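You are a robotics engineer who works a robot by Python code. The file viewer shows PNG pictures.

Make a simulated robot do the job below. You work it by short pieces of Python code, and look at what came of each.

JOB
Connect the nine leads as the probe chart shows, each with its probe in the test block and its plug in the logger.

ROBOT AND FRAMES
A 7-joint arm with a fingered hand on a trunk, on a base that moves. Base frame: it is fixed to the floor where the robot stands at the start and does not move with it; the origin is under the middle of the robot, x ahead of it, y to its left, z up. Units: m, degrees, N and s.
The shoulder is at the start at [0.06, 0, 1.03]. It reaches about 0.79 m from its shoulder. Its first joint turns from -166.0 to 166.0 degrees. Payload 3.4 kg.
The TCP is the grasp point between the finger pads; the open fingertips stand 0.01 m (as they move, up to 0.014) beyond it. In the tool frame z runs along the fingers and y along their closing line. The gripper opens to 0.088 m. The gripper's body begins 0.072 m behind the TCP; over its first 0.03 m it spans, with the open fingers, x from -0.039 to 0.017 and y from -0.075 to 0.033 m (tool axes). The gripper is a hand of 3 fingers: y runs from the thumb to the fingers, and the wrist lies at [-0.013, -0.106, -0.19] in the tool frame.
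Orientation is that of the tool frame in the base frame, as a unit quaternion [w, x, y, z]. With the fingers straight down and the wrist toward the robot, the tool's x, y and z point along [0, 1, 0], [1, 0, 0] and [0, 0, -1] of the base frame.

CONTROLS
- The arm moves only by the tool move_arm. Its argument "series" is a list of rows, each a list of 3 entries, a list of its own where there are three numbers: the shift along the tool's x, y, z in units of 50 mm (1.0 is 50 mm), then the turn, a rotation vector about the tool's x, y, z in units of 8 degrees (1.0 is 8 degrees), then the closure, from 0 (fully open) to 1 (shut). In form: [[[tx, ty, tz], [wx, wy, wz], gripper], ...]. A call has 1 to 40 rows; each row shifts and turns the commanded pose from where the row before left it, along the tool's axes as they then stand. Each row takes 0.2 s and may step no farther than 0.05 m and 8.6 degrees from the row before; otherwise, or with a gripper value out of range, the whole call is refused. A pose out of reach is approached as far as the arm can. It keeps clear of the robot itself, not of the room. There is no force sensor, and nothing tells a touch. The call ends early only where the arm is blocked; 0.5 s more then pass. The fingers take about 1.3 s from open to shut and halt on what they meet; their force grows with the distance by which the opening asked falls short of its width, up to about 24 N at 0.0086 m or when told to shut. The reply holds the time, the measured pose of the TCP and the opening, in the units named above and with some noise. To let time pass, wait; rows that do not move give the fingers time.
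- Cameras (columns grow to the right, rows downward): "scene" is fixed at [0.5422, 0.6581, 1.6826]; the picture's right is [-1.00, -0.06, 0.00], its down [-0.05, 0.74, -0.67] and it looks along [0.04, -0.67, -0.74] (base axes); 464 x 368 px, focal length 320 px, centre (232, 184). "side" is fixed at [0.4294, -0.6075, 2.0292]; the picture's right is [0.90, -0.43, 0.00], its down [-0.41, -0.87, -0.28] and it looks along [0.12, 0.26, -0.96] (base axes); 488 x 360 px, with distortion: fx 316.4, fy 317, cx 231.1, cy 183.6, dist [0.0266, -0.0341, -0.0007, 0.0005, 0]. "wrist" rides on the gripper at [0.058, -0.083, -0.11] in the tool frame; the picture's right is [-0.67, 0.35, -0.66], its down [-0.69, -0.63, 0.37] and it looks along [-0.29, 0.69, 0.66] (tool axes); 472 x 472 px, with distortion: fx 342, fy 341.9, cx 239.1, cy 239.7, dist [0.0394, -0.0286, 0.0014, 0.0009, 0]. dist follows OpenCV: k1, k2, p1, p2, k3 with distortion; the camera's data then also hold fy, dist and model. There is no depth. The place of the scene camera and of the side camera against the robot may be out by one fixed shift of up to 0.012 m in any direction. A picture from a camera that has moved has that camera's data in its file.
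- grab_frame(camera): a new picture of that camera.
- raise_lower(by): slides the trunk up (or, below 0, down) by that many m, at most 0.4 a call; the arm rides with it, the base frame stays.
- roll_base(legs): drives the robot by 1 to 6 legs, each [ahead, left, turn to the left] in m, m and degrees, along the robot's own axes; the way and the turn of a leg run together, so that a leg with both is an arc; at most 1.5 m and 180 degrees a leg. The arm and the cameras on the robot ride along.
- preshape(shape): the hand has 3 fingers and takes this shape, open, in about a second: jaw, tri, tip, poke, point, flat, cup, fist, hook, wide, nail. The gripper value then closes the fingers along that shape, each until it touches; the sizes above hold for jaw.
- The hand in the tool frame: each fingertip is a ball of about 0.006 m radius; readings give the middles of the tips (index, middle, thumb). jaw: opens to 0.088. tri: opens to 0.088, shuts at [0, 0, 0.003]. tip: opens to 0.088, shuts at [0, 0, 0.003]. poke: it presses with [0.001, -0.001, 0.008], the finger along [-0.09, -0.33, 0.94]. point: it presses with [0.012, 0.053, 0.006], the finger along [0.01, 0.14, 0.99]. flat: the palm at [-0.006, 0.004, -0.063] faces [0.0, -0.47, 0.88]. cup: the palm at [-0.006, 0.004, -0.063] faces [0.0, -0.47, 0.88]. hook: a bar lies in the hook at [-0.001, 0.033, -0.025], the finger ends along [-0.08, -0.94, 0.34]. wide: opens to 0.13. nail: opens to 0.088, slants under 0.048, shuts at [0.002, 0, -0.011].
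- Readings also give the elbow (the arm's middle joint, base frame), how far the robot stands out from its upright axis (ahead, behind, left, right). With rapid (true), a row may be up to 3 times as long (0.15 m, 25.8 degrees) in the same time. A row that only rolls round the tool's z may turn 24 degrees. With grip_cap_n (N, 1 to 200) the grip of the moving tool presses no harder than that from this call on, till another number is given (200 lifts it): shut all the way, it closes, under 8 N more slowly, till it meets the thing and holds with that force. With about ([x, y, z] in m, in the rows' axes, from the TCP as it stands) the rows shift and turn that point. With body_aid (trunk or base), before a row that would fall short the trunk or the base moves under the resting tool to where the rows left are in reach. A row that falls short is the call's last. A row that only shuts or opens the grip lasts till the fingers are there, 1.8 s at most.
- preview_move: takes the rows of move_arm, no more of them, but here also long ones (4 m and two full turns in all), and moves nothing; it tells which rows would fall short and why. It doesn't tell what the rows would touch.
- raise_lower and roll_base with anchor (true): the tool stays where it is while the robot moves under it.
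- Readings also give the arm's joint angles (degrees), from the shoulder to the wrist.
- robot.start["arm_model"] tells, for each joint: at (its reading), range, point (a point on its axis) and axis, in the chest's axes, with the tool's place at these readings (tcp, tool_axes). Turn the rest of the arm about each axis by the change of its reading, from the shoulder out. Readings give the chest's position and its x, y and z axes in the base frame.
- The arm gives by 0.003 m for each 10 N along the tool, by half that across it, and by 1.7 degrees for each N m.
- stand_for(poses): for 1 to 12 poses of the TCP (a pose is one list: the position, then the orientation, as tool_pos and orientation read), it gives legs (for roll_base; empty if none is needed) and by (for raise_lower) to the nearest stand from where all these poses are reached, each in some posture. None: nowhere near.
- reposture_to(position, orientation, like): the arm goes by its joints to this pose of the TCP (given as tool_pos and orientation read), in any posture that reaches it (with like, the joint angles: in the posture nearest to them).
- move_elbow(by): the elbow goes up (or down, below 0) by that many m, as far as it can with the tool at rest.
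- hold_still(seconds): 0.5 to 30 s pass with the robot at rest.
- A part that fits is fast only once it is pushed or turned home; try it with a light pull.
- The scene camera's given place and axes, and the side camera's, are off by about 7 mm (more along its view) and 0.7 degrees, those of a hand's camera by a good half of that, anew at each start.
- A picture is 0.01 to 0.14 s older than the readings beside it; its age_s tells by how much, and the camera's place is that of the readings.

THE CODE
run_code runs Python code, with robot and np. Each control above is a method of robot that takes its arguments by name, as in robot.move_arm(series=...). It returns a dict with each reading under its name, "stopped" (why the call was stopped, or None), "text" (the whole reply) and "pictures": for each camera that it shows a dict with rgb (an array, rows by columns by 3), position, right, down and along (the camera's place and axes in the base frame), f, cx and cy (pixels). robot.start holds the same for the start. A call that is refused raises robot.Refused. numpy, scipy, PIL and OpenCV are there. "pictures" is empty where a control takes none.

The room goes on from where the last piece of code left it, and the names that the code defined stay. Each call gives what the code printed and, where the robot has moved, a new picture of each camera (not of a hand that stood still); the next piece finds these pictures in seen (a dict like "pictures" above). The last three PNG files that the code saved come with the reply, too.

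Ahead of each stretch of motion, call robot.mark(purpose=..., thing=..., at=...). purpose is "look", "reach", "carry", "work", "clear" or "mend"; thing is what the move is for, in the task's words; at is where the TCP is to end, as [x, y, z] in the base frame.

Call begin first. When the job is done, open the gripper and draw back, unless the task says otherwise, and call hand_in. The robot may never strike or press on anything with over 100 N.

Request:
begin()

```text
The code runs in /workdir/runs/start0.
time: 0.0
tool_pos: [0.2053, -0.316, 1.1743]
orientation: [0.001, 0.707, 0.707, 0.001]
finger_gap: 0.0874
shape: jaw
fingertips: [[0.0053, 0.0488, 0.0023], [-0.0091, 0.0499, 0.003], [0.0001, -0.0499, 0.0007]]
joint angles: [-20.9, -31.4, -71.7, 83.9, -0.4, 83.1, -54.3]
elbow: [-0.0451, -0.0731, 1.2581]
trunk travel left (down, up): [-0.503, 0.087]
robot x, y, heading: [-0.0006, 0.0013, -0.1]
stands out: [0.27, 0.245, 0.24, 0.378]
chest position: [-0.0017, -0.0001, 1.0292]
chest axes: [[1.0, 0.0, 0.001], [0.0, 1.0, 0.0], [-0.001, 0.0, 1.0]]
at 0 s; pictures: scene, wrist, side
```

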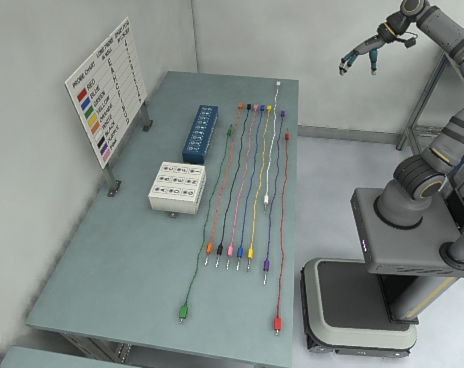

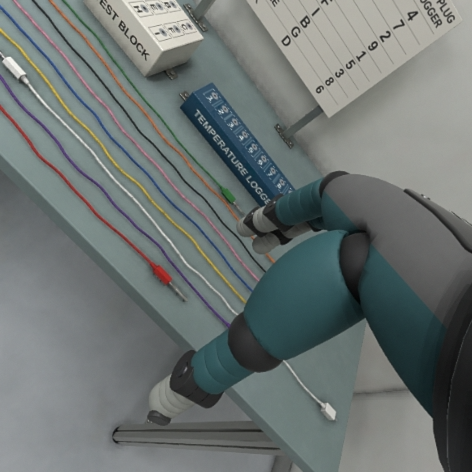

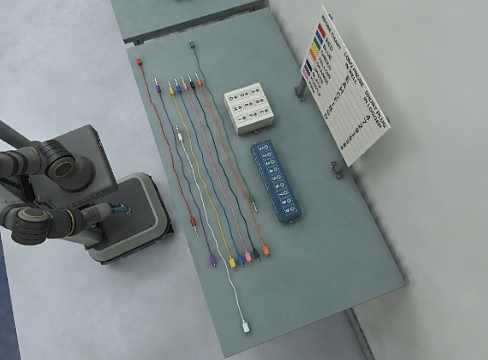

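```python
import numpy as np, cv2, json
from PIL import Image
s=robot.start
for k,v in s.items():
    if k not in('pictures',): print(k, v)
for k,p in s['pictures'].items():
    print(k,{a:b for a,b in p.items() if a!='rgb'})
def save(rgb,name,box=None,sc=3):
    im=Image.fromarray(rgb)
    if box: im=im.crop(box)
    im=im.resize((int(im.width*sc),int(im.height*sc)),Image.BICUBIC); im.save(name)
save(s['pictures']['scene']['rgb'],'a.png',(40,0,340,360),4)
save(s['pictures']['side']['rgb'],'b.png',(110,0,410,350),4)
save(s['pictures']['wrist']['rgb'],'c.png',None,3)
```

```text
stopped None
text time: 0.0
tool_pos: [0.2053, -0.316, 1.1743]
orientation: [0.001, 0.707, 0.707, 0.001]
finger_gap: 0.0874
shape: jaw
fingertips: [[0.0053, 0.0488, 0.0023], [-0.0091, 0.0499, 0.003], [0.0001, -0.0499, 0.0007]]
joint angles: [-20.9, -31.4, -71.7, 83.9, -0.4, 83.1, -54.3]
elbow: [-0.0451, -0.0731, 1.2581]
trunk travel left (down, up): [-0.503, 0.087]
robot x, y, heading: [-0.0006, 0.0013, -0.1]
stands out: [0.27, 0.245, 0.24, 0.378]
chest position: [-0.0017, -0.0001, 1.0292]
chest axes: [[1.0, 0.0, 0.001], [0.0, 1.0, 0.0], [-0.001, 0.0, 1.0]]
time 0.0
tool_pos [0.2053, -0.316, 1.1743]
orientation [0.001, 0.707, 0.707, 0.001]
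finger_gap 0.0874
shape jaw
fingertips [[0.0053, 0.0488, 0.0023], [-0.0091, 0.0499, 0.003], [0.0001, -0.0499, 0.0007]]
joint angles [-20.9, -31.4, -71.7, 83.9, -0.4, 83.1, -54.3]
elbow [-0.0451, -0.0731, 1.2581]
trunk travel left (down, up) [-0.503, 0.087]
robot x, y, heading [-0.0006, 0.0013, -0.1]
stands out [0.27, 0.245, 0.24, 0.378]
chest position [-0.0017, -0.0001, 1.0292]
chest axes [[1.0, 0.0, 0.001], [0.0, 1.0, 0.0], [-0.001, 0.0, 1.0]]
arm_model {'at': [-20.95, -31.37, -71.66, 83.89, -0.39, 83.12, -54.28], 'range': [[-164.0, 164.0], [-84.0, 118.0], [-147.0, 147.0], [2.0, 147.0], [-164.0, 164.0], [-115.0, 115.0], [-172.0, 172.0]], 'point': [[0.0609, 0.0, -0.1532], [0.061, 0.0, 0.0003], [0.0231, -0.0146, 0.067], [-0.0451, -0.0755, 0.2283], [-0.0105, -0.1591, 0.282], [0.1025, -0.3293, 0.3355], [0.1446, -0.3293, 0.2796]], 'axis': [[-0.001, 0.0, -1.0], [-0.3575, 0.9339, 0.0004], [-0.4853, -0.1861, 0.8543], [0.6449, 0.5836, 0.4934], [0.5354, -0.8058, 0.2532], [0.6486, 0.5843, 0.4877], [0.6012, -0.0003, -0.7991]], 'slides': [False, False, False, False, False, False, False], 'tcp': [0.2083, -0.3167, 0.1456], 'tool_axes': [[-0.0002, 1.0, -0.0005], [1.0, 0.0002, -0.0008], [-0.0008, -0.0005, -1.0]]}
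scene {'position': array([0.5422, 0.6581, 1.6826]), 'right': array([-0.9981, -0.0613,  0.    ]), 'down': array([-0.0454,  0.7403, -0.6708]), 'along': array([ 0.0411, -0.6695, -0.7417]), 'f': 320.0, 'cx': 232.0, 'cy': 184.0, 'age_s': 0.052}
wrist {'position': array([ 0.1227, -0.2588,  1.2841]), 'right': array([ 0.3484, -0.6688,  0.6566]), 'down': array([-0.6288, -0.6864, -0.3655]), 'along': array([ 0.6952, -0.2856, -0.6597]), 'f': 342.0, 'cx': 239.1, 'cy': 239.7, 'fy': 341.9, 'dist': array([ 0.0394, -0.0286,  0.0014,  0.0009,  0.    ]), 'model': 'radial', 'age_s': 0.031}
side {'position': array([ 0.4294, -0.6075,  2.0292]), 'right': array([ 0.9048, -0.4259,  0.    ]), 'down': array([-0.4082, -0.8673, -0.2848]), 'along': array([ 0.1213,  0.2576, -0.9586]), 'f': 316.4, 'cx': 231.1, 'cy': 183.6, 'fy': 317.0, 'dist': array([ 0.0266, -0.0341, -0.0007,  0.0005,  0.    ]), 'model': 'radial', 'age_s': 0.035}
at 0 s; pictures: a.png, b.png, c.png
```

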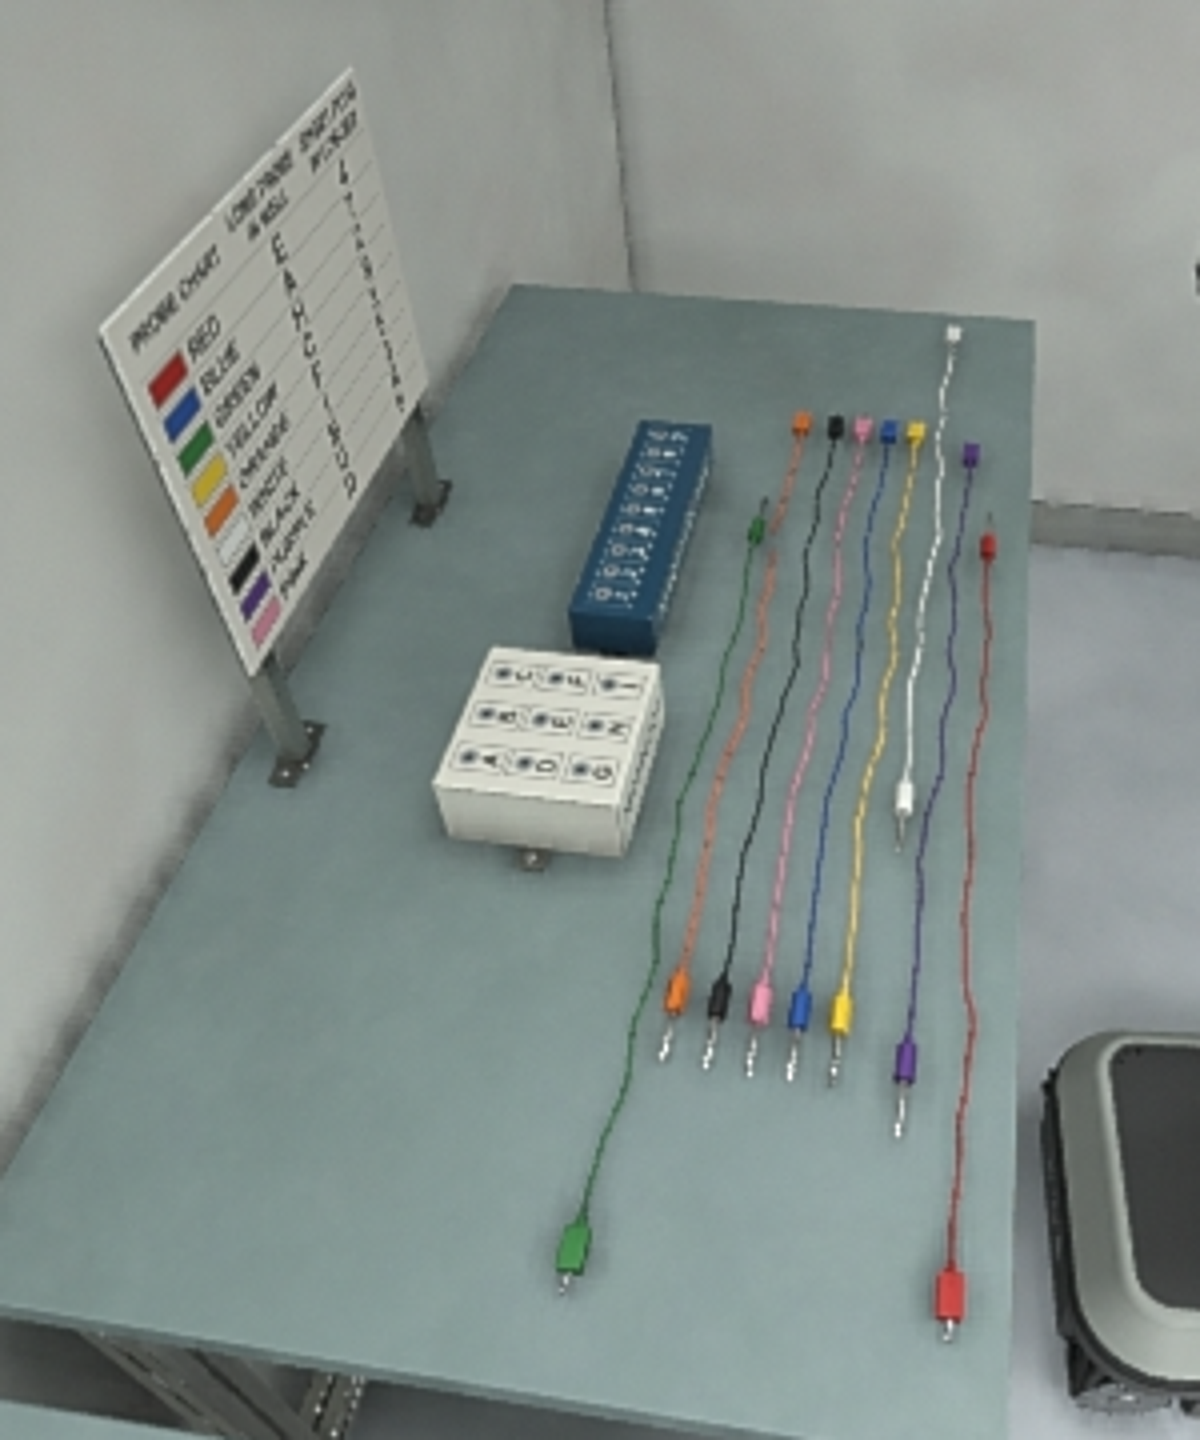

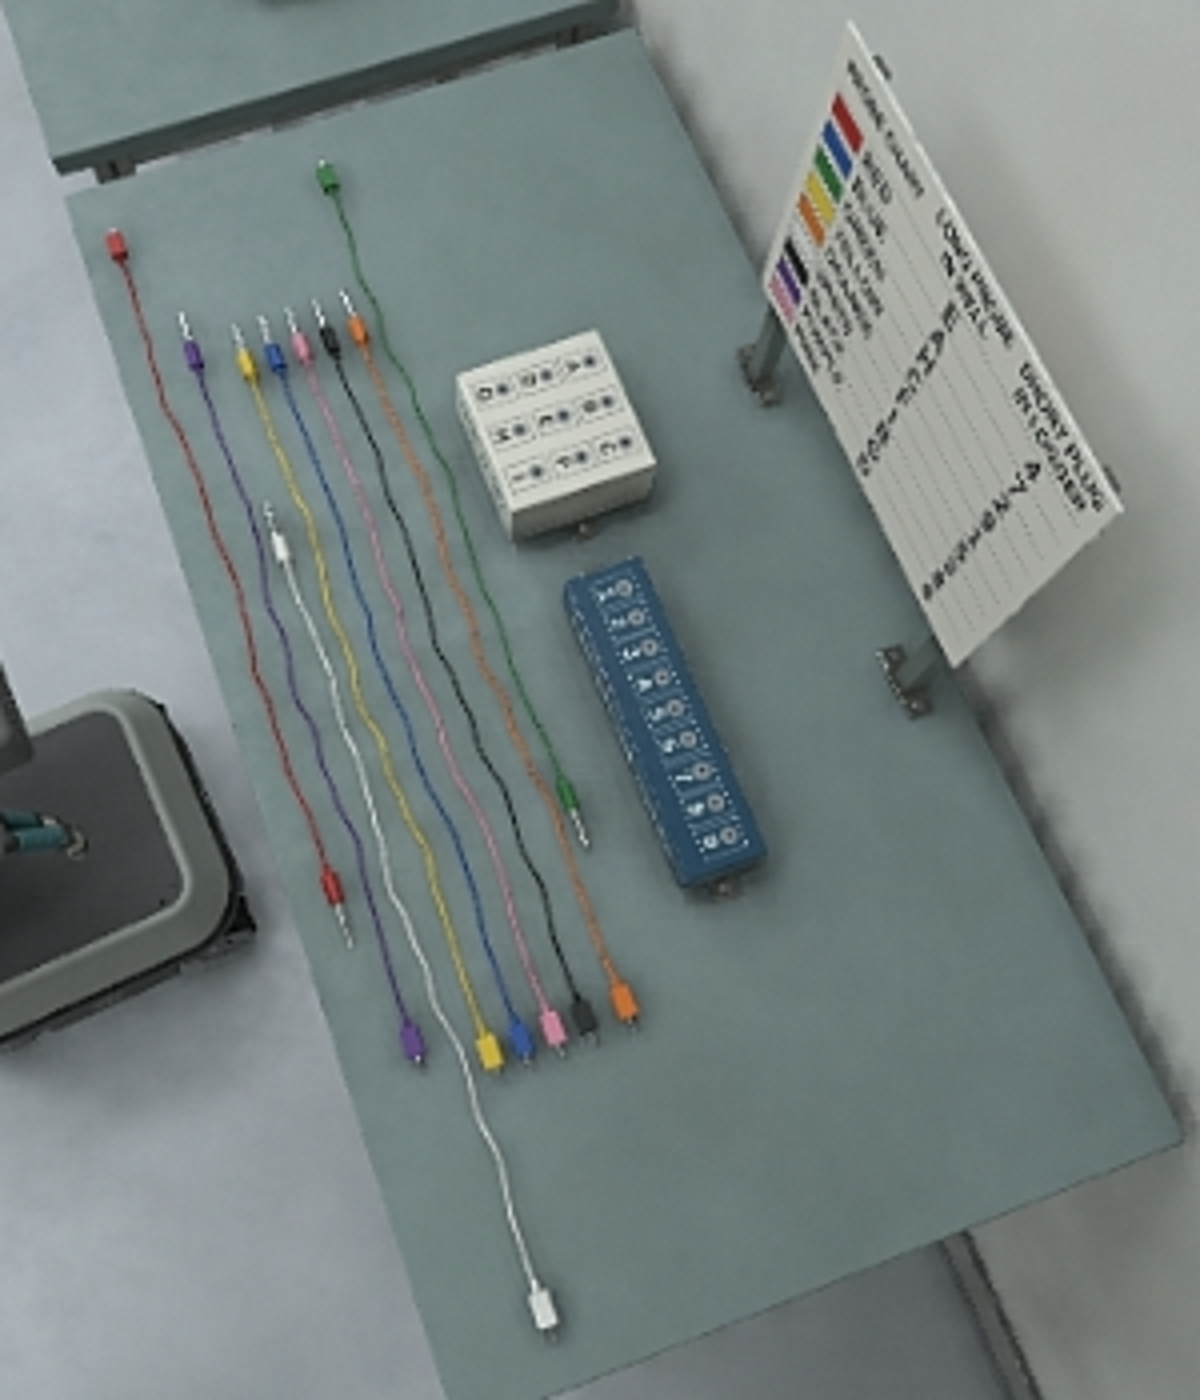

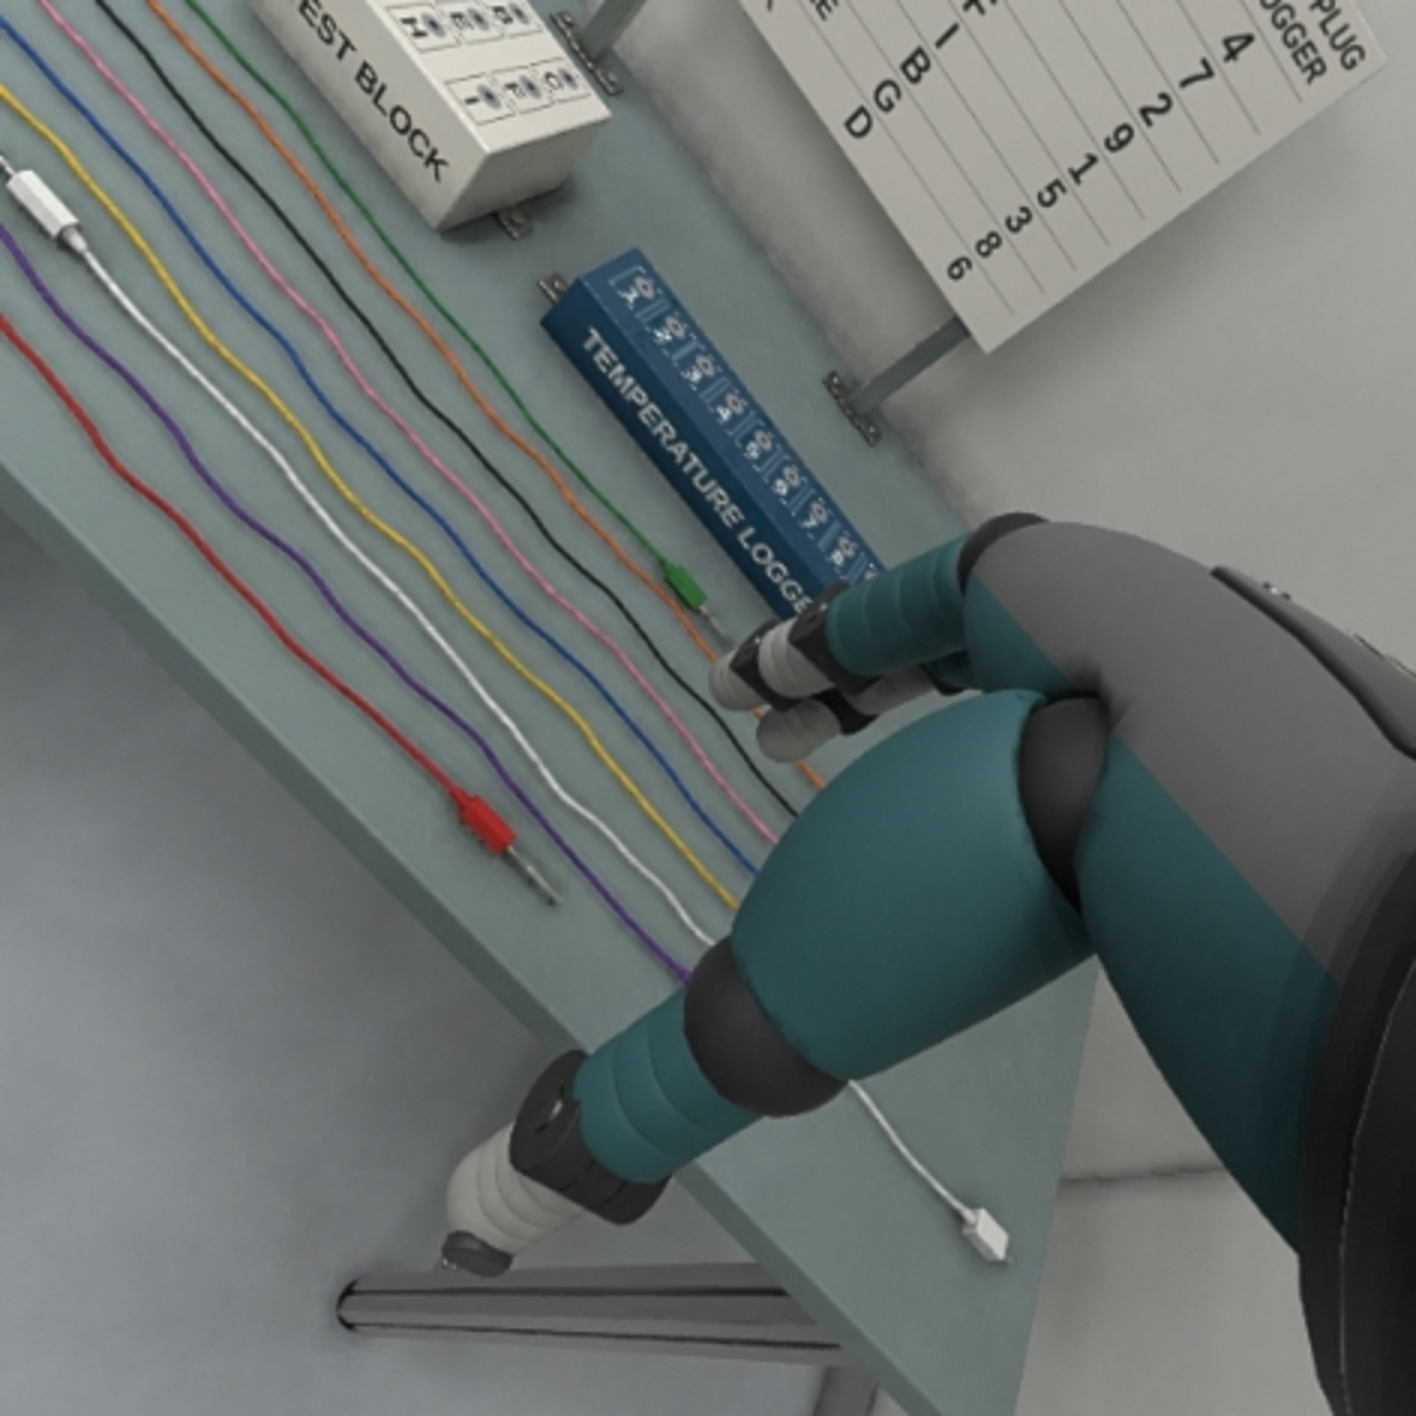

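```python
def grab(cam,n=6):
    ims=[]
    for i in range(n):
        r=robot.grab_frame(camera=cam); p=r['pictures'][cam]; ims.append(p['rgb'].astype(np.float32))
    p=dict(p); p['rgb']=np.clip(np.mean(ims,0)+.5,0,255).astype(np.uint8); p['f32']=np.mean(ims,0)
    return p
r=robot.grab_frame(camera='scene'); print(r.keys(), r['text'])
S0=grab('scene',10); D0=grab('side',10); W0=grab('wrist',10)
def rect(p,quad,size,name):
    M=cv2.getPerspectiveTransform(np.float32(quad),np.float32([[0,0],[size[0],0],[size[0],size[1]],[0,size[1]]]))
    o=cv2.warpPerspective(p['rgb'],M,size,flags=cv2.INTER_CUBIC); 
    return o
a=rect(S0,[(40+100/4,328/4),(40+350/4,68/4),(40+430/4,395/4),(40+252/4,675/4)],(800,600),'')
b=rect(D0,[(110+850/4,20/4),(110+1122/4,510/4),(110+955/4,665/4),(110+762/4,280/4)],(800,600),'')
Image.fromarray(np.hstack([a,b])).save('a.png')
save(S0['rgb'],'b.png',(140,90,310,340),6)
save(D0['rgb'],'c.png',(125,30,315,340),5)
```

```text
dict_keys(['stopped', 'text', 'taken', 'pictures']) taken
at 0 s; pictures: a.png, b.png, c.png
```

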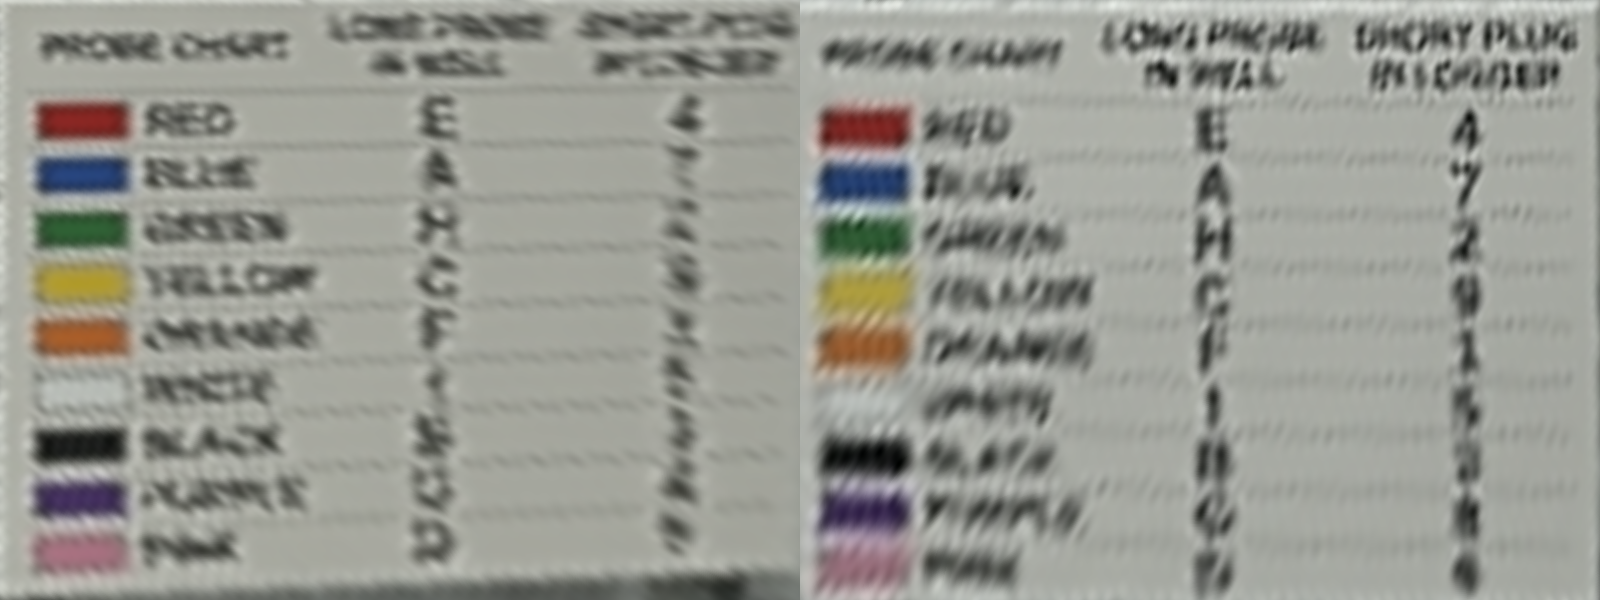

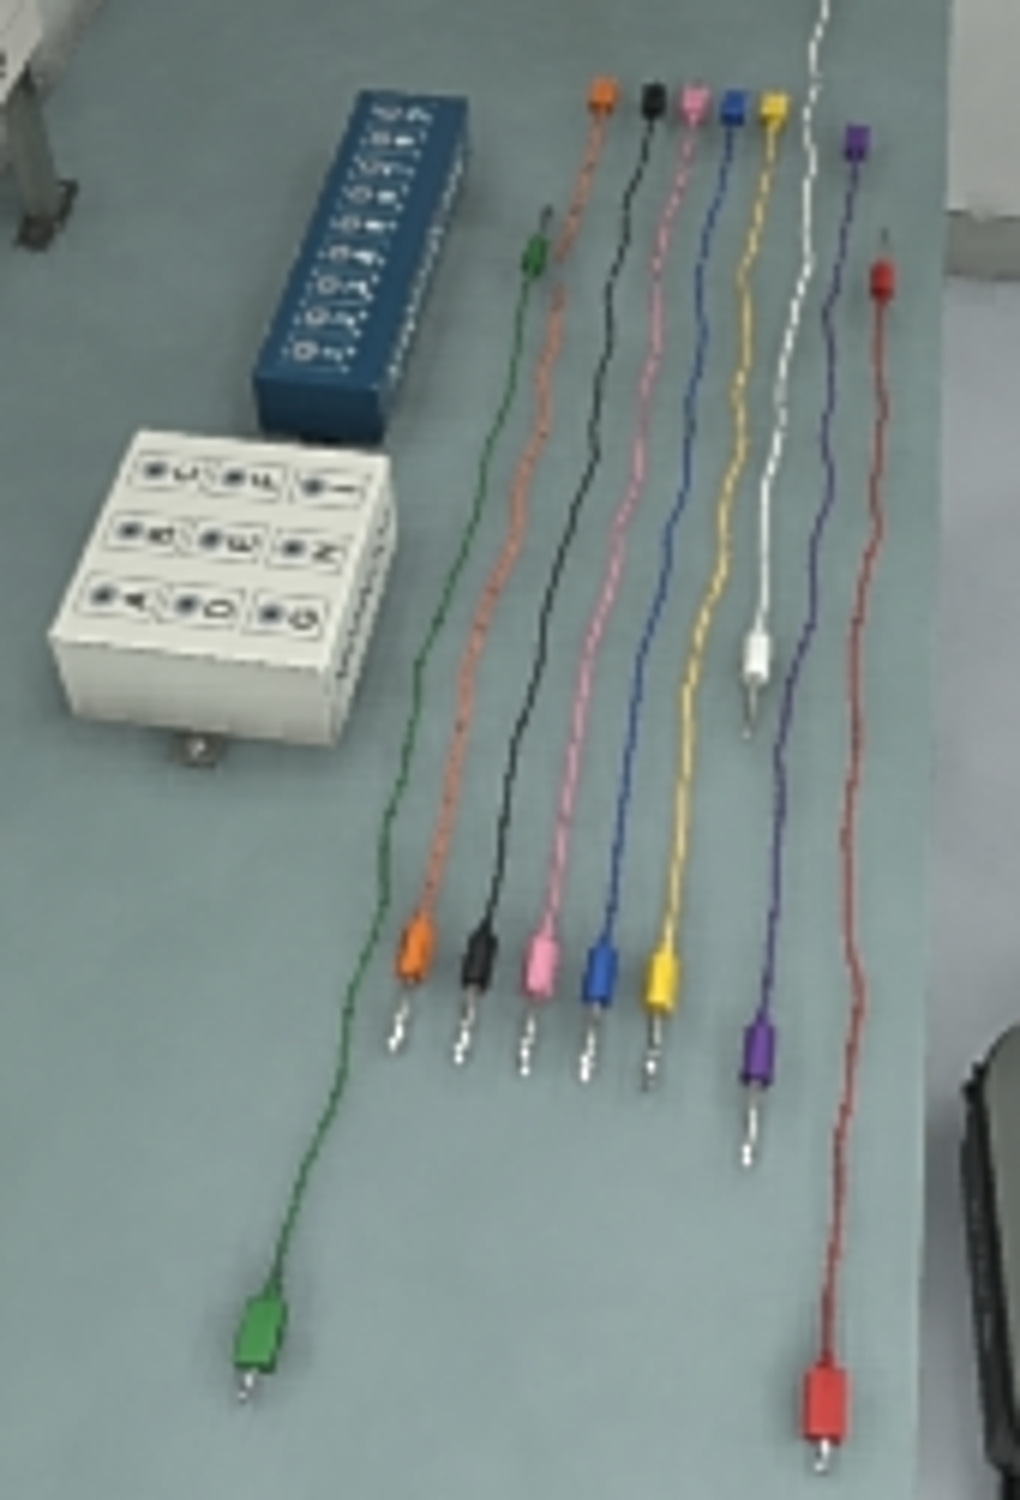

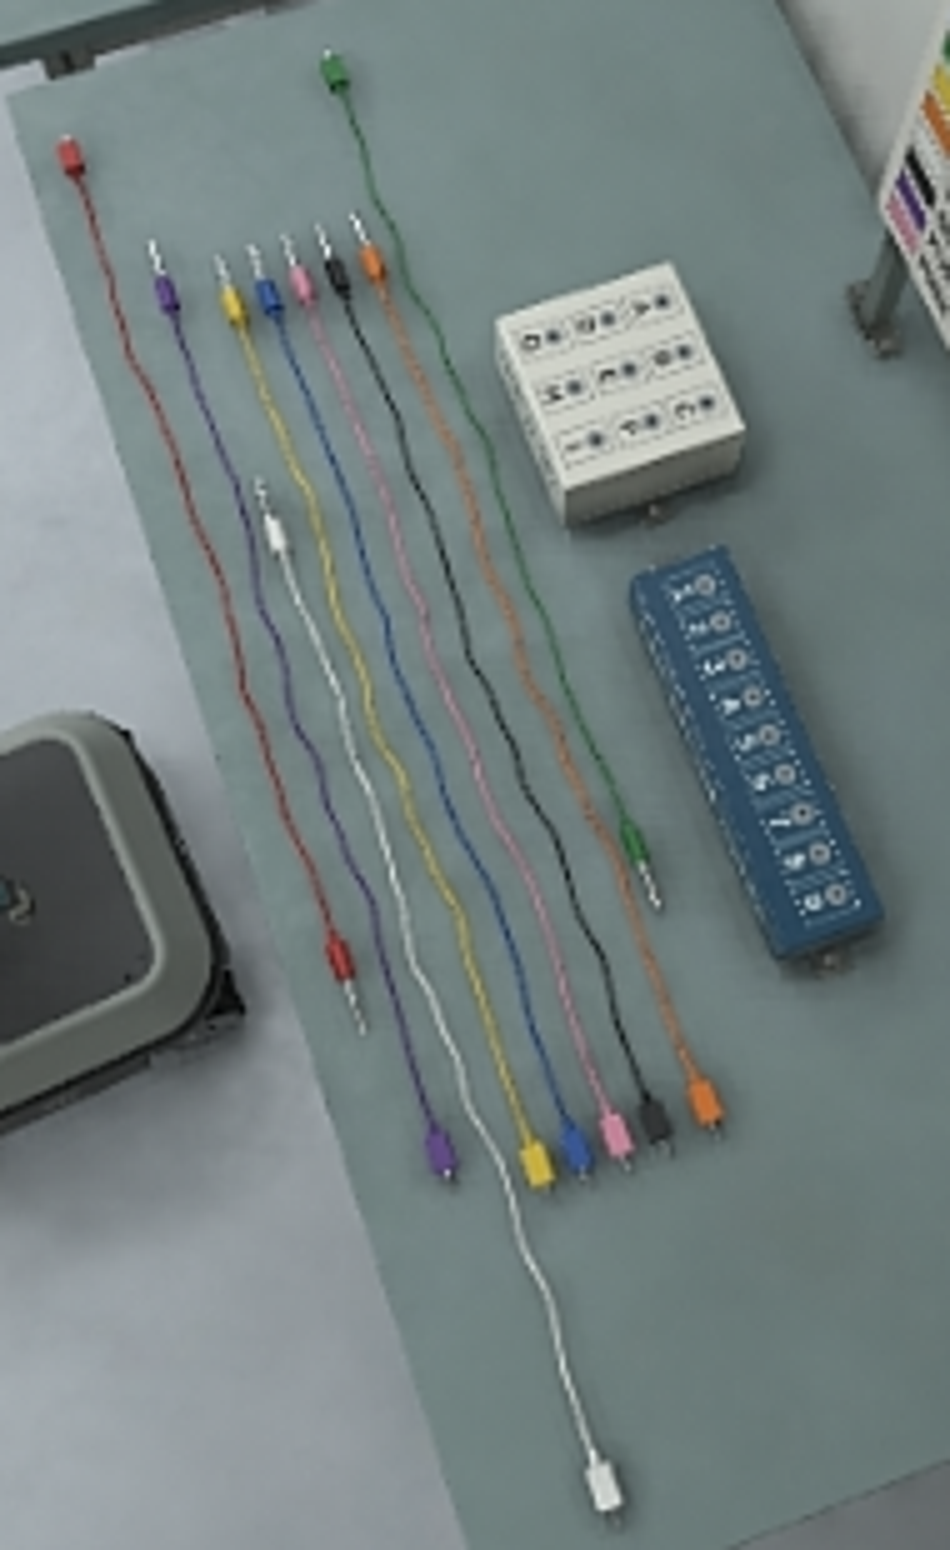

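```python
from scipy.spatial.transform import Rotation as Rot
from scipy.optimize import least_squares
np.set_printoptions(precision=4,suppress=True,linewidth=160)
def KD(p):
    K=np.array([[p['f'],0,p['cx']],[0,p.get('fy',p['f']),p['cy']],[0,0,1.]])
    return K,np.array(p.get('dist',np.zeros(5)),float)
def RC(p):
    R=np.array([p['right'],p['down'],p['along']],float).T
    u,_,vt=np.linalg.svd(R); return u@vt
def proj(p,X):
    K,D=KD(p); X=np.atleast_2d(np.array(X,float))
    Xc=(X-p['position'])@RC(p)
    uv,_=cv2.projectPoints(Xc,np.zeros(3),np.zeros(3),K,D); return uv.reshape(-1,2)
def ray(p,uv):
    K,D=KD(p); n=cv2.undistortPoints(np.array(uv,float).reshape(-1,1,2),K,D).reshape(-1,2)
    d=np.c_[n,np.ones(len(n))]@RC(p).T; return d/np.linalg.norm(d,axis=1)[:,None]
def onz(p,uv,z):
    d=ray(p,uv); t=(z-p['position'][2])/d[:,2]; return p['position']+d*t[:,None]
def tri(obs):
    A=np.zeros((3,3));b=np.zeros(3)
    for p,uv in obs:
        d=ray(p,uv)[0]; M=np.eye(3)-np.outer(d,d); A+=M; b+=M@p['position']
    X=np.linalg.solve(A,b); return X,[ (proj(p,X)[0]-uv).round(1) for p,uv in obs]
sc=lambda u,v:np.array([140+u/6-.5,90+v/6-.5]); sd=lambda u,v:np.array([125+u/5-.5,30+v/5-.5]); wr=lambda u,v:np.array([u/3-.5,v/3-.5])
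pts={'A':((104,595),(662,301),None),'B':((129,530),(684,352),(519,13)),'C':((155,470),(707,403),(571,79)),
'D':((187,604),(608,319),None),'E':((210,539),(629,369),(480,18)),'F':((234,477),(652,421),(531,89)),
'G':((271,613),(553,336),None),'H':((292,548),(574,387),(435,24)),'I':((314,486),(596,439),(489,98)),
'1':((304,350),(705,585),(645,288)),'2':((317,317),(721,622),(675,325)),'3':((328,285),(736,659),(705,364)),'5':((350,223),(768,736),(763,439)),'7':((370,165),(803,814),(820,514)),'9':((388,111),(836,894),None),
'redplug':((825,1403),(70,157),None),'redprobe':((882,280),(340,960),(487,823)),'greenplug':((260,1334),(334,70),None),'greenprobe':((535,257),(634,843),(684,585)),
'whiteprobe':((756,655),(274,533),(42,205)),'purpleprobe':((758,1053),(167,294),None),'orangeprobe':((415,951),(372,262),None),'orangeplug':((602,95),(705,1102),None),'purpleplug':((857,142),(440,1153),None),
'redtip':((885,230),(364,1032),(558,902)),'purpletip':((746,1163),(152,241),None),'redplugtip':((821,1470),(65,135),None)}
for k,(a,b,c) in pts.items():
    X,e=tri([(S0,sc(*a)),(D0,sd(*b))]); o=f"{k} {X} {e}"
    if c: 
        X,e=tri([(S0,sc(*a)),(D0,sd(*b)),(W0,wr(*c))]); o+=f"   | {X} {e}"
    print(o)
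```

```text
A [0.8262 0.001  0.9175] [array([-1.2, -0.3]), array([-0.8,  0.5])]
B [ 0.8225 -0.0472  0.9168] [array([-1. , -0.3]), array([-0.7,  0.4])]   | [ 0.8228 -0.0485  0.9225] [array([-1.3, -1.8]), array([-0.4, -0.1]), array([-3. ,  1.2])]
C [ 0.8183 -0.0949  0.916 ] [array([-1.1, -0.3]), array([-0.8,  0.5])]   | [ 0.8187 -0.0964  0.9227] [array([-1.4, -2. ]), array([-0.4, -0.1]), array([-3.4,  1.2])]
D [0.7805 0.0049 0.9176] [array([-1.1, -0.3]), array([-0.7,  0.4])]
E [ 0.7764 -0.0423  0.9175] [array([-0.9, -0.2]), array([-0.7,  0.4])]   | [ 0.7772 -0.0442  0.9234] [array([-1.3, -1.9]), array([-0.2, -0.1]), array([-3.6,  0.9])]
F [ 0.7722 -0.0909  0.9171] [array([-1. , -0.3]), array([-0.8,  0.4])]   | [ 0.7728 -0.0922  0.9224] [array([-1.3, -1.7]), array([-0.4,  0. ]), array([-3.,  1.])]
G [0.7344 0.0094 0.9186] [array([-0.9, -0.2]), array([-0.7,  0.4])]
H [ 0.7305 -0.0381  0.9177] [array([-0.8, -0.2]), array([-0.6,  0.3])]   | [ 0.7315 -0.0401  0.9236] [array([-1.2, -1.9]), array([-0.1, -0.1]), array([-3.9,  0.9])]
I [ 0.726  -0.0862  0.9174] [array([-0.9, -0.2]), array([-0.7,  0.4])]   | [ 0.7268 -0.0877  0.9227] [array([-1.3, -1.7]), array([-0.3, -0. ]), array([-3.3,  1. ])]
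1 [ 0.7542 -0.2243  0.8949] [array([-0.7, -0.2]), array([-0.6,  0.3])]   | [ 0.7545 -0.2237  0.9024] [array([-1.1, -1.6]), array([-0.4, -0.6]), array([-2.6,  2.1])]
2 [ 0.7512 -0.2566  0.8942] [array([-0.8, -0.2]), array([-0.7,  0.4])]   | [ 0.7514 -0.2548  0.9028] [array([-1.2, -1.7]), array([-0.6, -0.9]), array([-2.3,  2.8])]
3 [ 0.7483 -0.2883  0.8939] [array([-0.7, -0.2]), array([-0.6,  0.3])]   | [ 0.7486 -0.2863  0.9026] [array([-1. , -1.6]), array([-0.5, -1. ]), array([-2.3,  2.8])]
5 [ 0.7425 -0.3532  0.8932] [array([-0.6, -0.1]), array([-0.5,  0.3])]   | [ 0.7428 -0.3499  0.9024] [array([-0.9, -1.5]), array([-0.5, -1.3]), array([-2. ,  3.1])]
7 [ 0.7376 -0.418   0.8929] [array([-0.6, -0.2]), array([-0.6,  0.3])]   | [ 0.738  -0.4147  0.9015] [array([-0.9, -1.4]), array([-0.6, -1.1]), array([-1.9,  2.8])]
9 [ 0.732  -0.4816  0.8929] [array([-0.4, -0.1]), array([-0.4,  0.2])]
redplug [0.4488 0.3759 0.863 ] [array([-0.4, -0.1]), array([-0.2,  0.1])]
redprobe [ 0.3845 -0.3636  0.8537] [array([-0., -0.]), array([-0.,  0.])]   | [ 0.3889 -0.3605  0.8627] [array([-0.8, -1.3]), array([ 0.4, -1.7]), array([-3.5,  5.2])]
greenplug [0.6886 0.3617 0.8623] [array([-1.2, -0.2]), array([-0.6,  0.3])]
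greenprobe [ 0.6215 -0.3763  0.852 ] [array([-0.5, -0.1]), array([-0.5,  0.2])]   | [ 0.6231 -0.3734  0.861 ] [array([-1. , -1.4]), array([-0.3, -1.2]), array([-2.3,  3.1])]
whiteprobe [ 0.4729 -0.0247  0.8612] [array([-0.1, -0. ]), array([-0.1,  0. ])]   | [ 0.4758 -0.0276  0.8649] [array([-0.9, -1.5]), array([ 0.7, -0.1]), array([-6.9, -0.3])]
purpleprobe [0.4749 0.217  0.8599] [array([-0.4, -0.1]), array([-0.3,  0.1])]
orangeprobe [0.6429 0.172  0.8596] [array([-0.7, -0.1]), array([-0.5,  0.2])]
orangeplug [ 0.5836 -0.5725  0.8507] [array([-0.3, -0. ]), array([-0.3,  0.1])]
purpleplug [ 0.3943 -0.5231  0.8514] [array([-0.1, -0. ]), array([-0.1,  0. ])]
redtip [ 0.3793 -0.4201  0.8521] [array([-0., -0.]), array([-0.,  0.])]   | [ 0.3839 -0.4153  0.8608] [array([-0.8, -1. ]), array([ 0.3, -2. ]), array([-2.2,  6. ])]
purpletip [0.4815 0.2713 0.8588] [array([-0.7, -0.1]), array([-0.5,  0.1])]
redplugtip [0.4519 0.4014 0.8603] [array([-0.8, -0.1]), array([-0.4,  0.1])]
at 0 s; pictures: none, as the robot has not moved
```

```python
AM=robot.start['arm_model']
Q0=np.array(AM['at']); PT=np.array(AM['point']); AX=np.array(AM['axis']); AX/=np.linalg.norm(AX,axis=1)[:,None]
RNG=np.array(AM['range']); TCP0=np.array(AM['tcp']); TA=np.array(AM['tool_axes']).T
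u_,_,vt_=np.linalg.svd(TA); TA=u_@vt_
def fk(q,full=False):
    R=np.eye(3); t=np.zeros(3); P=[]; A=[]
    for i in range(7):
        p=R@PT[i]+t; a=R@AX[i]; P.append(p); A.append(a)
        Ri=Rot.from_rotvec(a*np.radians(q[i]-Q0[i])).as_matrix()
        R=Ri@R; t=Ri@(t-p)+p
    if full: return R@TCP0+t,R@TA,np.array(P),np.array(A)
    return R@TCP0+t,R@TA
print(fk(Q0)); print(fk(np.zeros(7),True))
save(S0['rgb'],'a.png',(280,0,464,368),4)
save(D0['rgb'],'b.png',(0,100,200,290),6)
for uv in [(40+1035/4,322/4),(40+1010/4,1438/4),(40+515/4,285/4),(27,324)]: print(onz(S0,uv,0.85))
for uv in [(110+67/4,197/4),(110+445/4,1398/4),(110+1182/4,1140/4),(110+635/4,30/4)]: print(onz(D0,uv,0.85))
# thumb joints in tool frame from wrist picture (plane x=0)
Wt=dict(W0); Wt['position']=np.array([0.058,-0.083,-0.11])
def q2R(q): return Rot.from_quat([q[1],q[2],q[3],q[0]]).as_matrix()
Rt=q2R(robot.start['orientation'])
print(Rt.T@(W0['position']-robot.start['tool_pos']), Rt.T@RC(W0))
for k in('right','down','along'): Wt[k]=Rt.T@W0[k]
for uv in [(160,405),(195,380),(255,340),(355,265)]:
    d=ray(Wt,uv)[0]; print(Wt['position']+d*(-0.058/d[0]))
```

```text
(array([ 0.2083, -0.3167,  0.1456]), array([[-0.0002,  1.    , -0.0008],
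       [ 1.    ,  0.0002, -0.0005],
       [-0.0005, -0.0008, -1.    ]]))
(array([0.0913, 0.0127, 0.7866]), array([[-0.0001, -0.798 ,  0.6026],
       [ 1.    ,  0.    ,  0.0002],
       [-0.0002,  0.6026,  0.798 ]]), array([[ 0.0609,  0.    , -0.1532],
       [ 0.061 ,  0.    ,  0.0003],
       [ 0.0611, -0.    ,  0.0784],
       [ 0.0954,  0.    ,  0.2606],
       [ 0.0613,  0.0001,  0.3601],
       [ 0.0614,  0.    ,  0.5713],
       [ 0.0615,  0.0001,  0.6413]]), array([[-0.001 ,  0.    , -1.    ],
       [ 0.0001,  1.    ,  0.    ],
       [ 0.001 , -0.    ,  1.    ],
       [ 0.    ,  1.    , -0.0001],
       [ 0.001 ,  0.    ,  1.    ],
       [ 0.    ,  1.    , -0.0001],
       [ 0.001 ,  0.0001,  1.    ]]))
[[ 0.3004 -0.8044  0.85  ]]
[[0.4127 0.4517 0.85  ]]
[[ 0.9614 -0.8548  0.85  ]]
[[1.0736 0.4117 0.85  ]]
[[0.4243 0.4654 0.85  ]]
[[ 0.3018 -0.8007  0.85  ]]
[[ 0.9769 -0.8907  0.85  ]]
[[1.0968 0.4021 0.85  ]]
[ 0.0572 -0.0823 -0.11  ] [[-0.6689 -0.6864 -0.2856]
 [ 0.3503 -0.6298  0.6933]
 [-0.6557  0.3637  0.6617]]
[ 0.     -0.0437  0.0142]
[ 0.     -0.0356 -0.0018]
[ 0.     -0.024  -0.0272]
[ 0.     -0.004  -0.0617]
at 0 s; pictures: a.png, b.png
```

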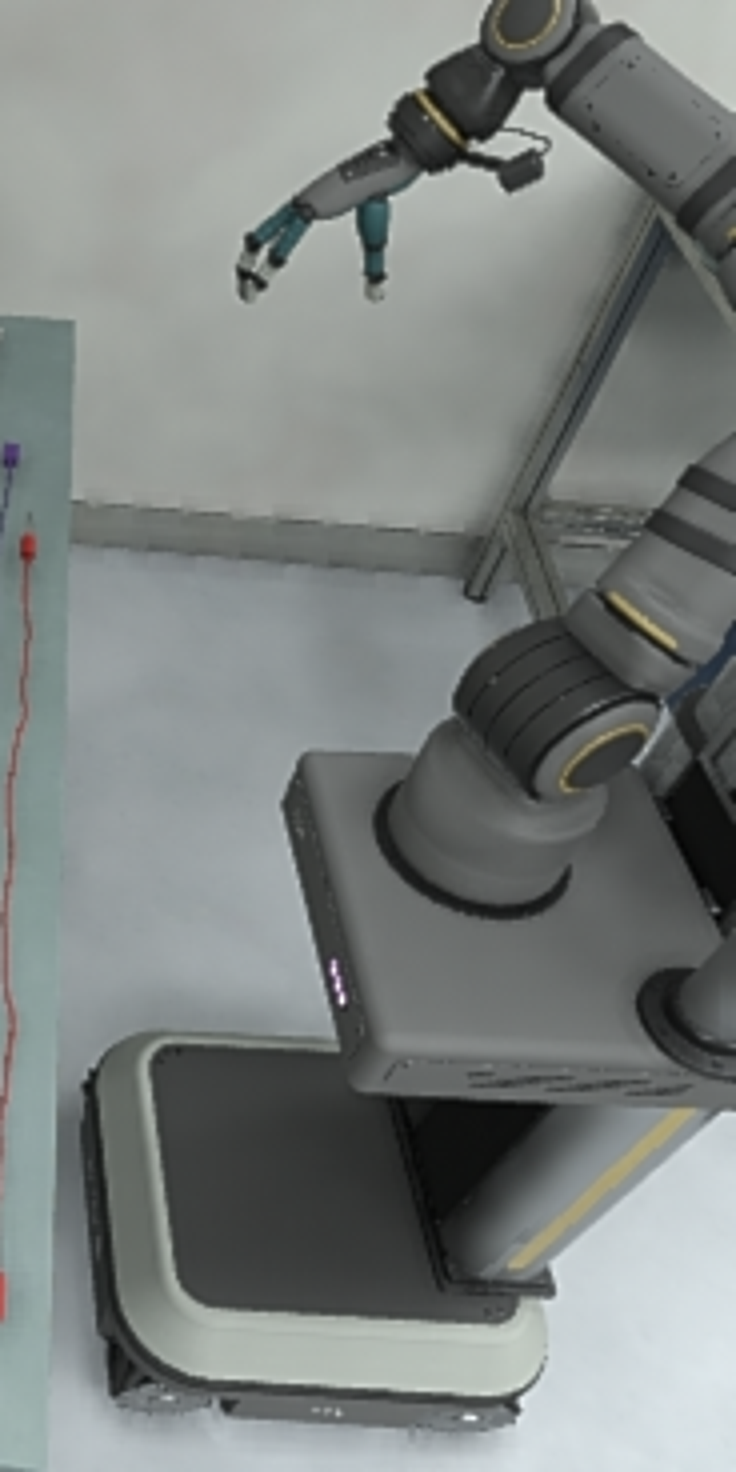

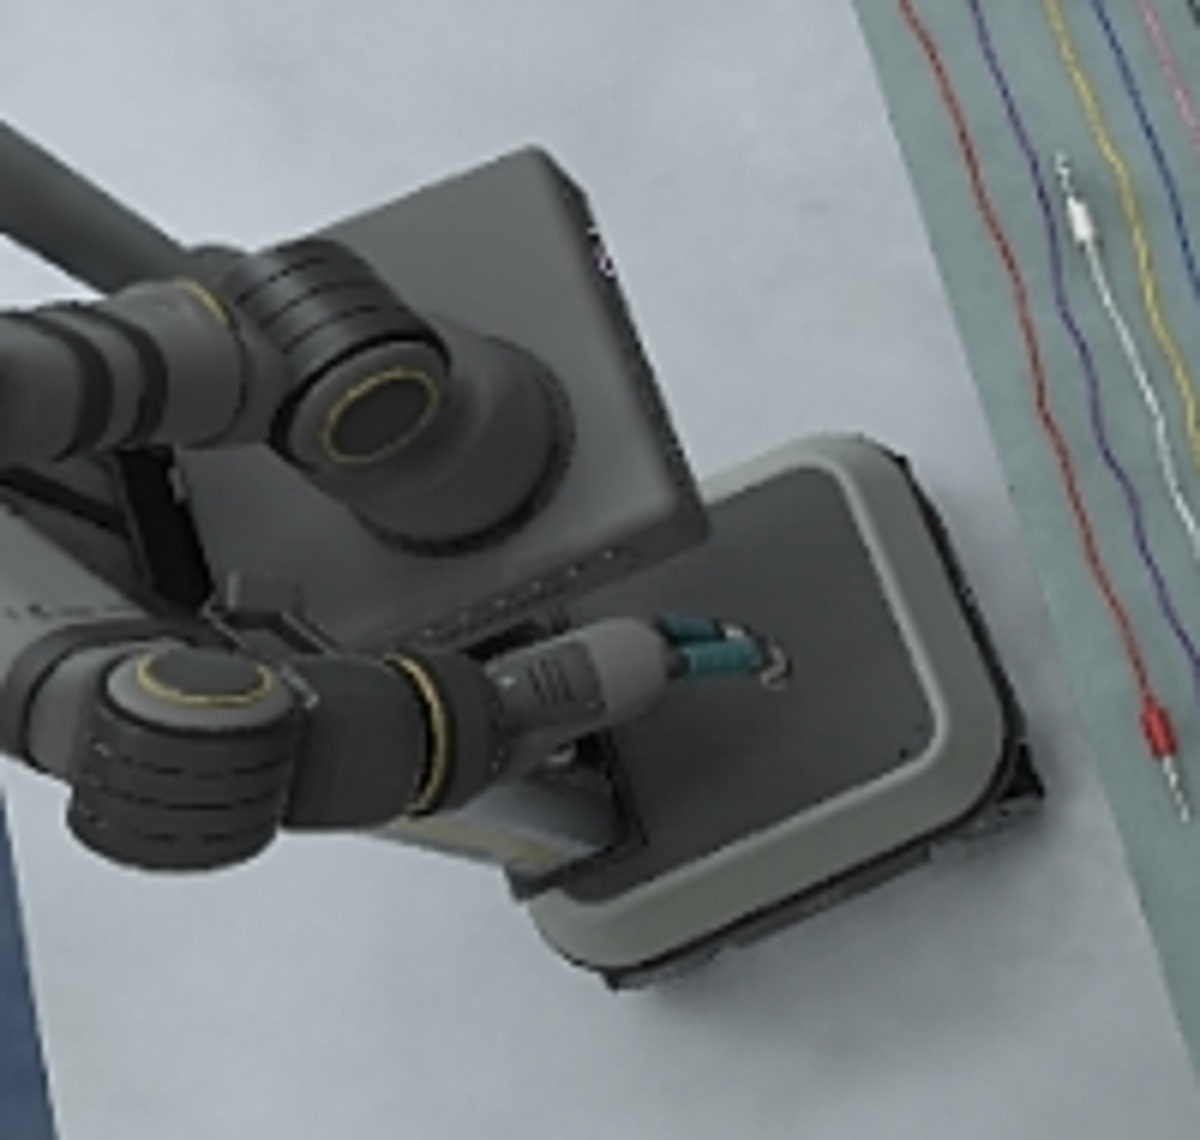

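```python
print(tri([(S0,(280+368/4,1065/4)),(D0,(535/6,100+150/6))]))
print(tri([(S0,(280+305/4,757/4)),(D0,(672/6,100+510/6))]))
print('leg foot',onz(W0,wr(355,1308),0.0))
print('base', tri([(S0,(280+185/4,1305/4)),(D0,(815/6,100+462/6))]))
def ik(p,R,q0,stand=(0,0,0,1.0292),w=None,iters=200):
    bx,by,h,cz=stand; Rb=Rot.from_euler('z',h,degrees=True).as_matrix()
    pl=Rb.T@(np.array(p)-[bx,by,cz]); Rl=Rb.T@R
    q=np.array(q0,float)
    for it in range(iters):
        t,Rr,P,A=fk(q,True)
        e=np.r_[pl-t,0.2*Rot.from_matrix(Rl@Rr.T).as_rotvec()]
        if np.linalg.norm(e)<1e-5: break
        J=np.r_[np.cross(A,t-P).T,0.2*A.T]
        free=np.ones(7)
        for _ in range(3):
            Jw=J*free
            dq=np.degrees(Jw.T@np.linalg.solve(Jw@Jw.T+1e-4*np.eye(6),e))
            bad=((q<=RNG[:,0]+1e-6)&(dq<0))|((q>=RNG[:,1]-1e-6)&(dq>0))
            if not bad.any(): break
            free[bad]=0
        m=np.abs(dq).max()
        if m>10: dq*=10/m
        q=np.clip(q+dq,RNG[:,0],RNG[:,1])
    return q,np.linalg.norm(e),Rb@P[3]+[bx,by,cz]
def Rz(a): return Rot.from_euler('z',a,degrees=True).as_matrix()
def Ry(a): return Rot.from_euler('y',a,degrees=True).as_matrix()
def Rx(a): return Rot.from_euler('x',a,degrees=True).as_matrix()
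def Rhand(yaw,pitch):
    # fingers point to azimuth yaw, pitch below horizontal; tool x up/forward
    c,s=np.cos(np.radians(pitch)),np.sin(np.radians(pitch))
    z=np.array([c,0,-s]); x=np.array([s,0,c]); return Rz(yaw)@np.c_[x,np.cross(z,x),z]
def Rpick(pinyaw,th): return Rhand(pinyaw+180,90+th)
def Rins(yaw,th): return Rhand(yaw,th)
print(Rpick(-90,0))
def sols(p,R,stand,n=30):
    out=[]; rs=np.random.RandomState(0)
    for i in range(n):
        q0=np.array([rs.uniform(-60,60),rs.uniform(0,70),rs.uniform(-70,70),rs.uniform(30,110),rs.uniform(-120,120),rs.uniform(-90,90),rs.uniform(-150,150)])
        q,e,el=ik(p,R,q0,stand,iters=60)
        if e<1e-3 and el[2]>stand[3]: out.append((np.min(np.minimum(q-RNG[:,0],RNG[:,1]-q)[[0,1,2,4,5,6]]),q,el))
    out.sort(key=lambda a:-a[0]); return out
for stand in [(0.16,0.10,-5,1.03),(0.16,0.10,-5,1.11)]:
  for th in (20,40):
    print(stand,th)
    for nm,p,R in [('orangeQ',(0.643,0.172,0.86),Rpick(85,th)),('purpleQ',(0.475,0.217,0.86),Rpick(85,th)),('whiteQ',(0.473,-0.025,0.86),Rpick(85,th)),('gplugQ',(0.689,0.36,0.86),Rpick(85,th)),
        ('C0',(0.818,-0.095,0.94),Rins(0,th)),('C-45',(0.818,-0.095,0.94),Rins(-45,th)),('C-90',(0.818,-0.095,0.94),Rins(-90,th)),('A45',(0.826,0,0.94),Rins(45,th))]:
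        o=sols(p,R,stand,12); print(nm,len(o),(round(o[0][0]),o[0][1].round(),o[0][2].round(2)) if o else None)
```

```text
(array([0.1605, 0.1899, 0.837 ]), [array([1.7, 0.1]), array([ 1.2, -0.1])])
(array([ 0.1575, -0.0979,  0.8471]), [array([-0.2,  0. ]), array([-0.2,  0. ])])
leg foot [[ 0.3779 -0.7728  0.    ]]
base (array([0.1601, 0.1562, 0.2267]), [array([-0.1, -0. ]), array([-0.,  0.])])
[[ 0.  1.  0.]
 [ 1. -0.  0.]
 [ 0.  0. -1.]]
(0.16, 0.1, -5, 1.03) 20
orangeQ 11 (13, array([  25.,   75.,   69.,   63.,  -32.,  102., -154.]), array([ 0.46, -0.01,  1.09]))
purpleQ 11 (36, array([  49.,   66.,   81.,  117.,  -30.,   78., -136.]), array([ 0.39, -0.08,  1.13]))
whiteQ 11 (28, array([  8.,  30., -16., 107.,   7.,  86., 144.]), array([0.37, 0.05, 1.24]))
gplugQ 0 None
C0 11 (71, array([-22.,  47., -36.,  99.,  42., -28.,  73.]), array([0.43, 0.14, 1.19]))
C-45 9 (42, array([-17.,  68., -22.,  52., 122., -71.,  10.]), array([0.47, 0.13, 1.1 ]))
C-90 0 None
A45 8 (71, array([ 22.,  41.,   8.,  98., -43., -37., 101.]), array([0.4 , 0.01, 1.2 ]))
(0.16, 0.1, -5, 1.03) 40
orangeQ 11 (12, array([  -4.,   57.,   -6.,   65., -144., -103.,  -22.]), array([0.46, 0.09, 1.14]))
purpleQ 11 (27, array([  61.,   85.,   85.,  119.,  -36.,   79., -145.]), array([ 0.36, -0.13,  1.05]))
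whiteQ 10 (20, array([ 25.,  37.,  -6.,  99.,  11.,  95., 131.]), array([ 0.38, -0.  ,  1.22]))
gplugQ 0 None
C0 10 (80, array([ 12.,  38.,   9.,  90.,  83., -32.,  -4.]), array([0.4 , 0.04, 1.22]))
C-45 9 (33, array([ -9.,  68., -12.,  36., 131., -79., -17.]), array([0.48, 0.1 , 1.1 ]))
C-90 0 None
A45 11 (75, array([ 29.,  37.,  22.,  94., -54.,  -9.,  97.]), array([0.38, 0.  , 1.22]))
(0.16, 0.1, -5, 1.11) 20
orangeQ 11 (17, array([ -21.,   67.,  -27.,   61., -139.,  -98.,  -16.]), array([0.47, 0.15, 1.18]))
purpleQ 11 (34, array([  44.,   74.,   69.,  115.,  -39.,   71., -138.]), array([ 0.41, -0.08,  1.17]))
whiteQ 11 (29, array([-22.,  60., -54., 105.,  39.,  86., 119.]), array([0.45, 0.14, 1.22]))
gplugQ 0 None
C0 11 (64, array([ 18.,  54.,  14.,  95.,  34., -51.,  50.]), array([0.44, 0.01, 1.23]))
C-45 6 (39, array([-12.,  79., -14.,  44., 115., -73.,  16.]), array([0.48, 0.12, 1.13]))
C-90 0 None
A45 6 (64, array([ 16.,  54.,   0.,  93., -37., -46.,  97.]), array([0.44, 0.01, 1.24]))
(0.16, 0.1, -5, 1.11) 40
orangeQ 8 (18, array([  -4.,   68.,   -6.,   60., -144.,  -97.,  -26.]), array([0.47, 0.09, 1.18]))
purpleQ 10 (32, array([ -24.,   43.,  -20.,  116., -132.,  -77.,  -45.]), array([0.41, 0.15, 1.28]))
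whiteQ 8 (29, array([ 27.,  50.,  -3.,  96.,  10.,  86., 130.]), array([ 0.41, -0.02,  1.25]))
gplugQ 0 None
C0 12 (70, array([  8.,  48.,   3.,  89.,  69., -32.,  15.]), array([0.43, 0.05, 1.26]))
C-45 4 (38, array([ -6.,  78.,  -6.,  34., 125., -77., -10.]), array([0.48, 0.1 , 1.13]))
C-90 0 None
A45 8 (72, array([ 12.,  46.,   0.,  93., -42., -22.,  93.]), array([0.42, 0.03, 1.27]))
at 0 s; pictures: none, as the robot has not moved
```

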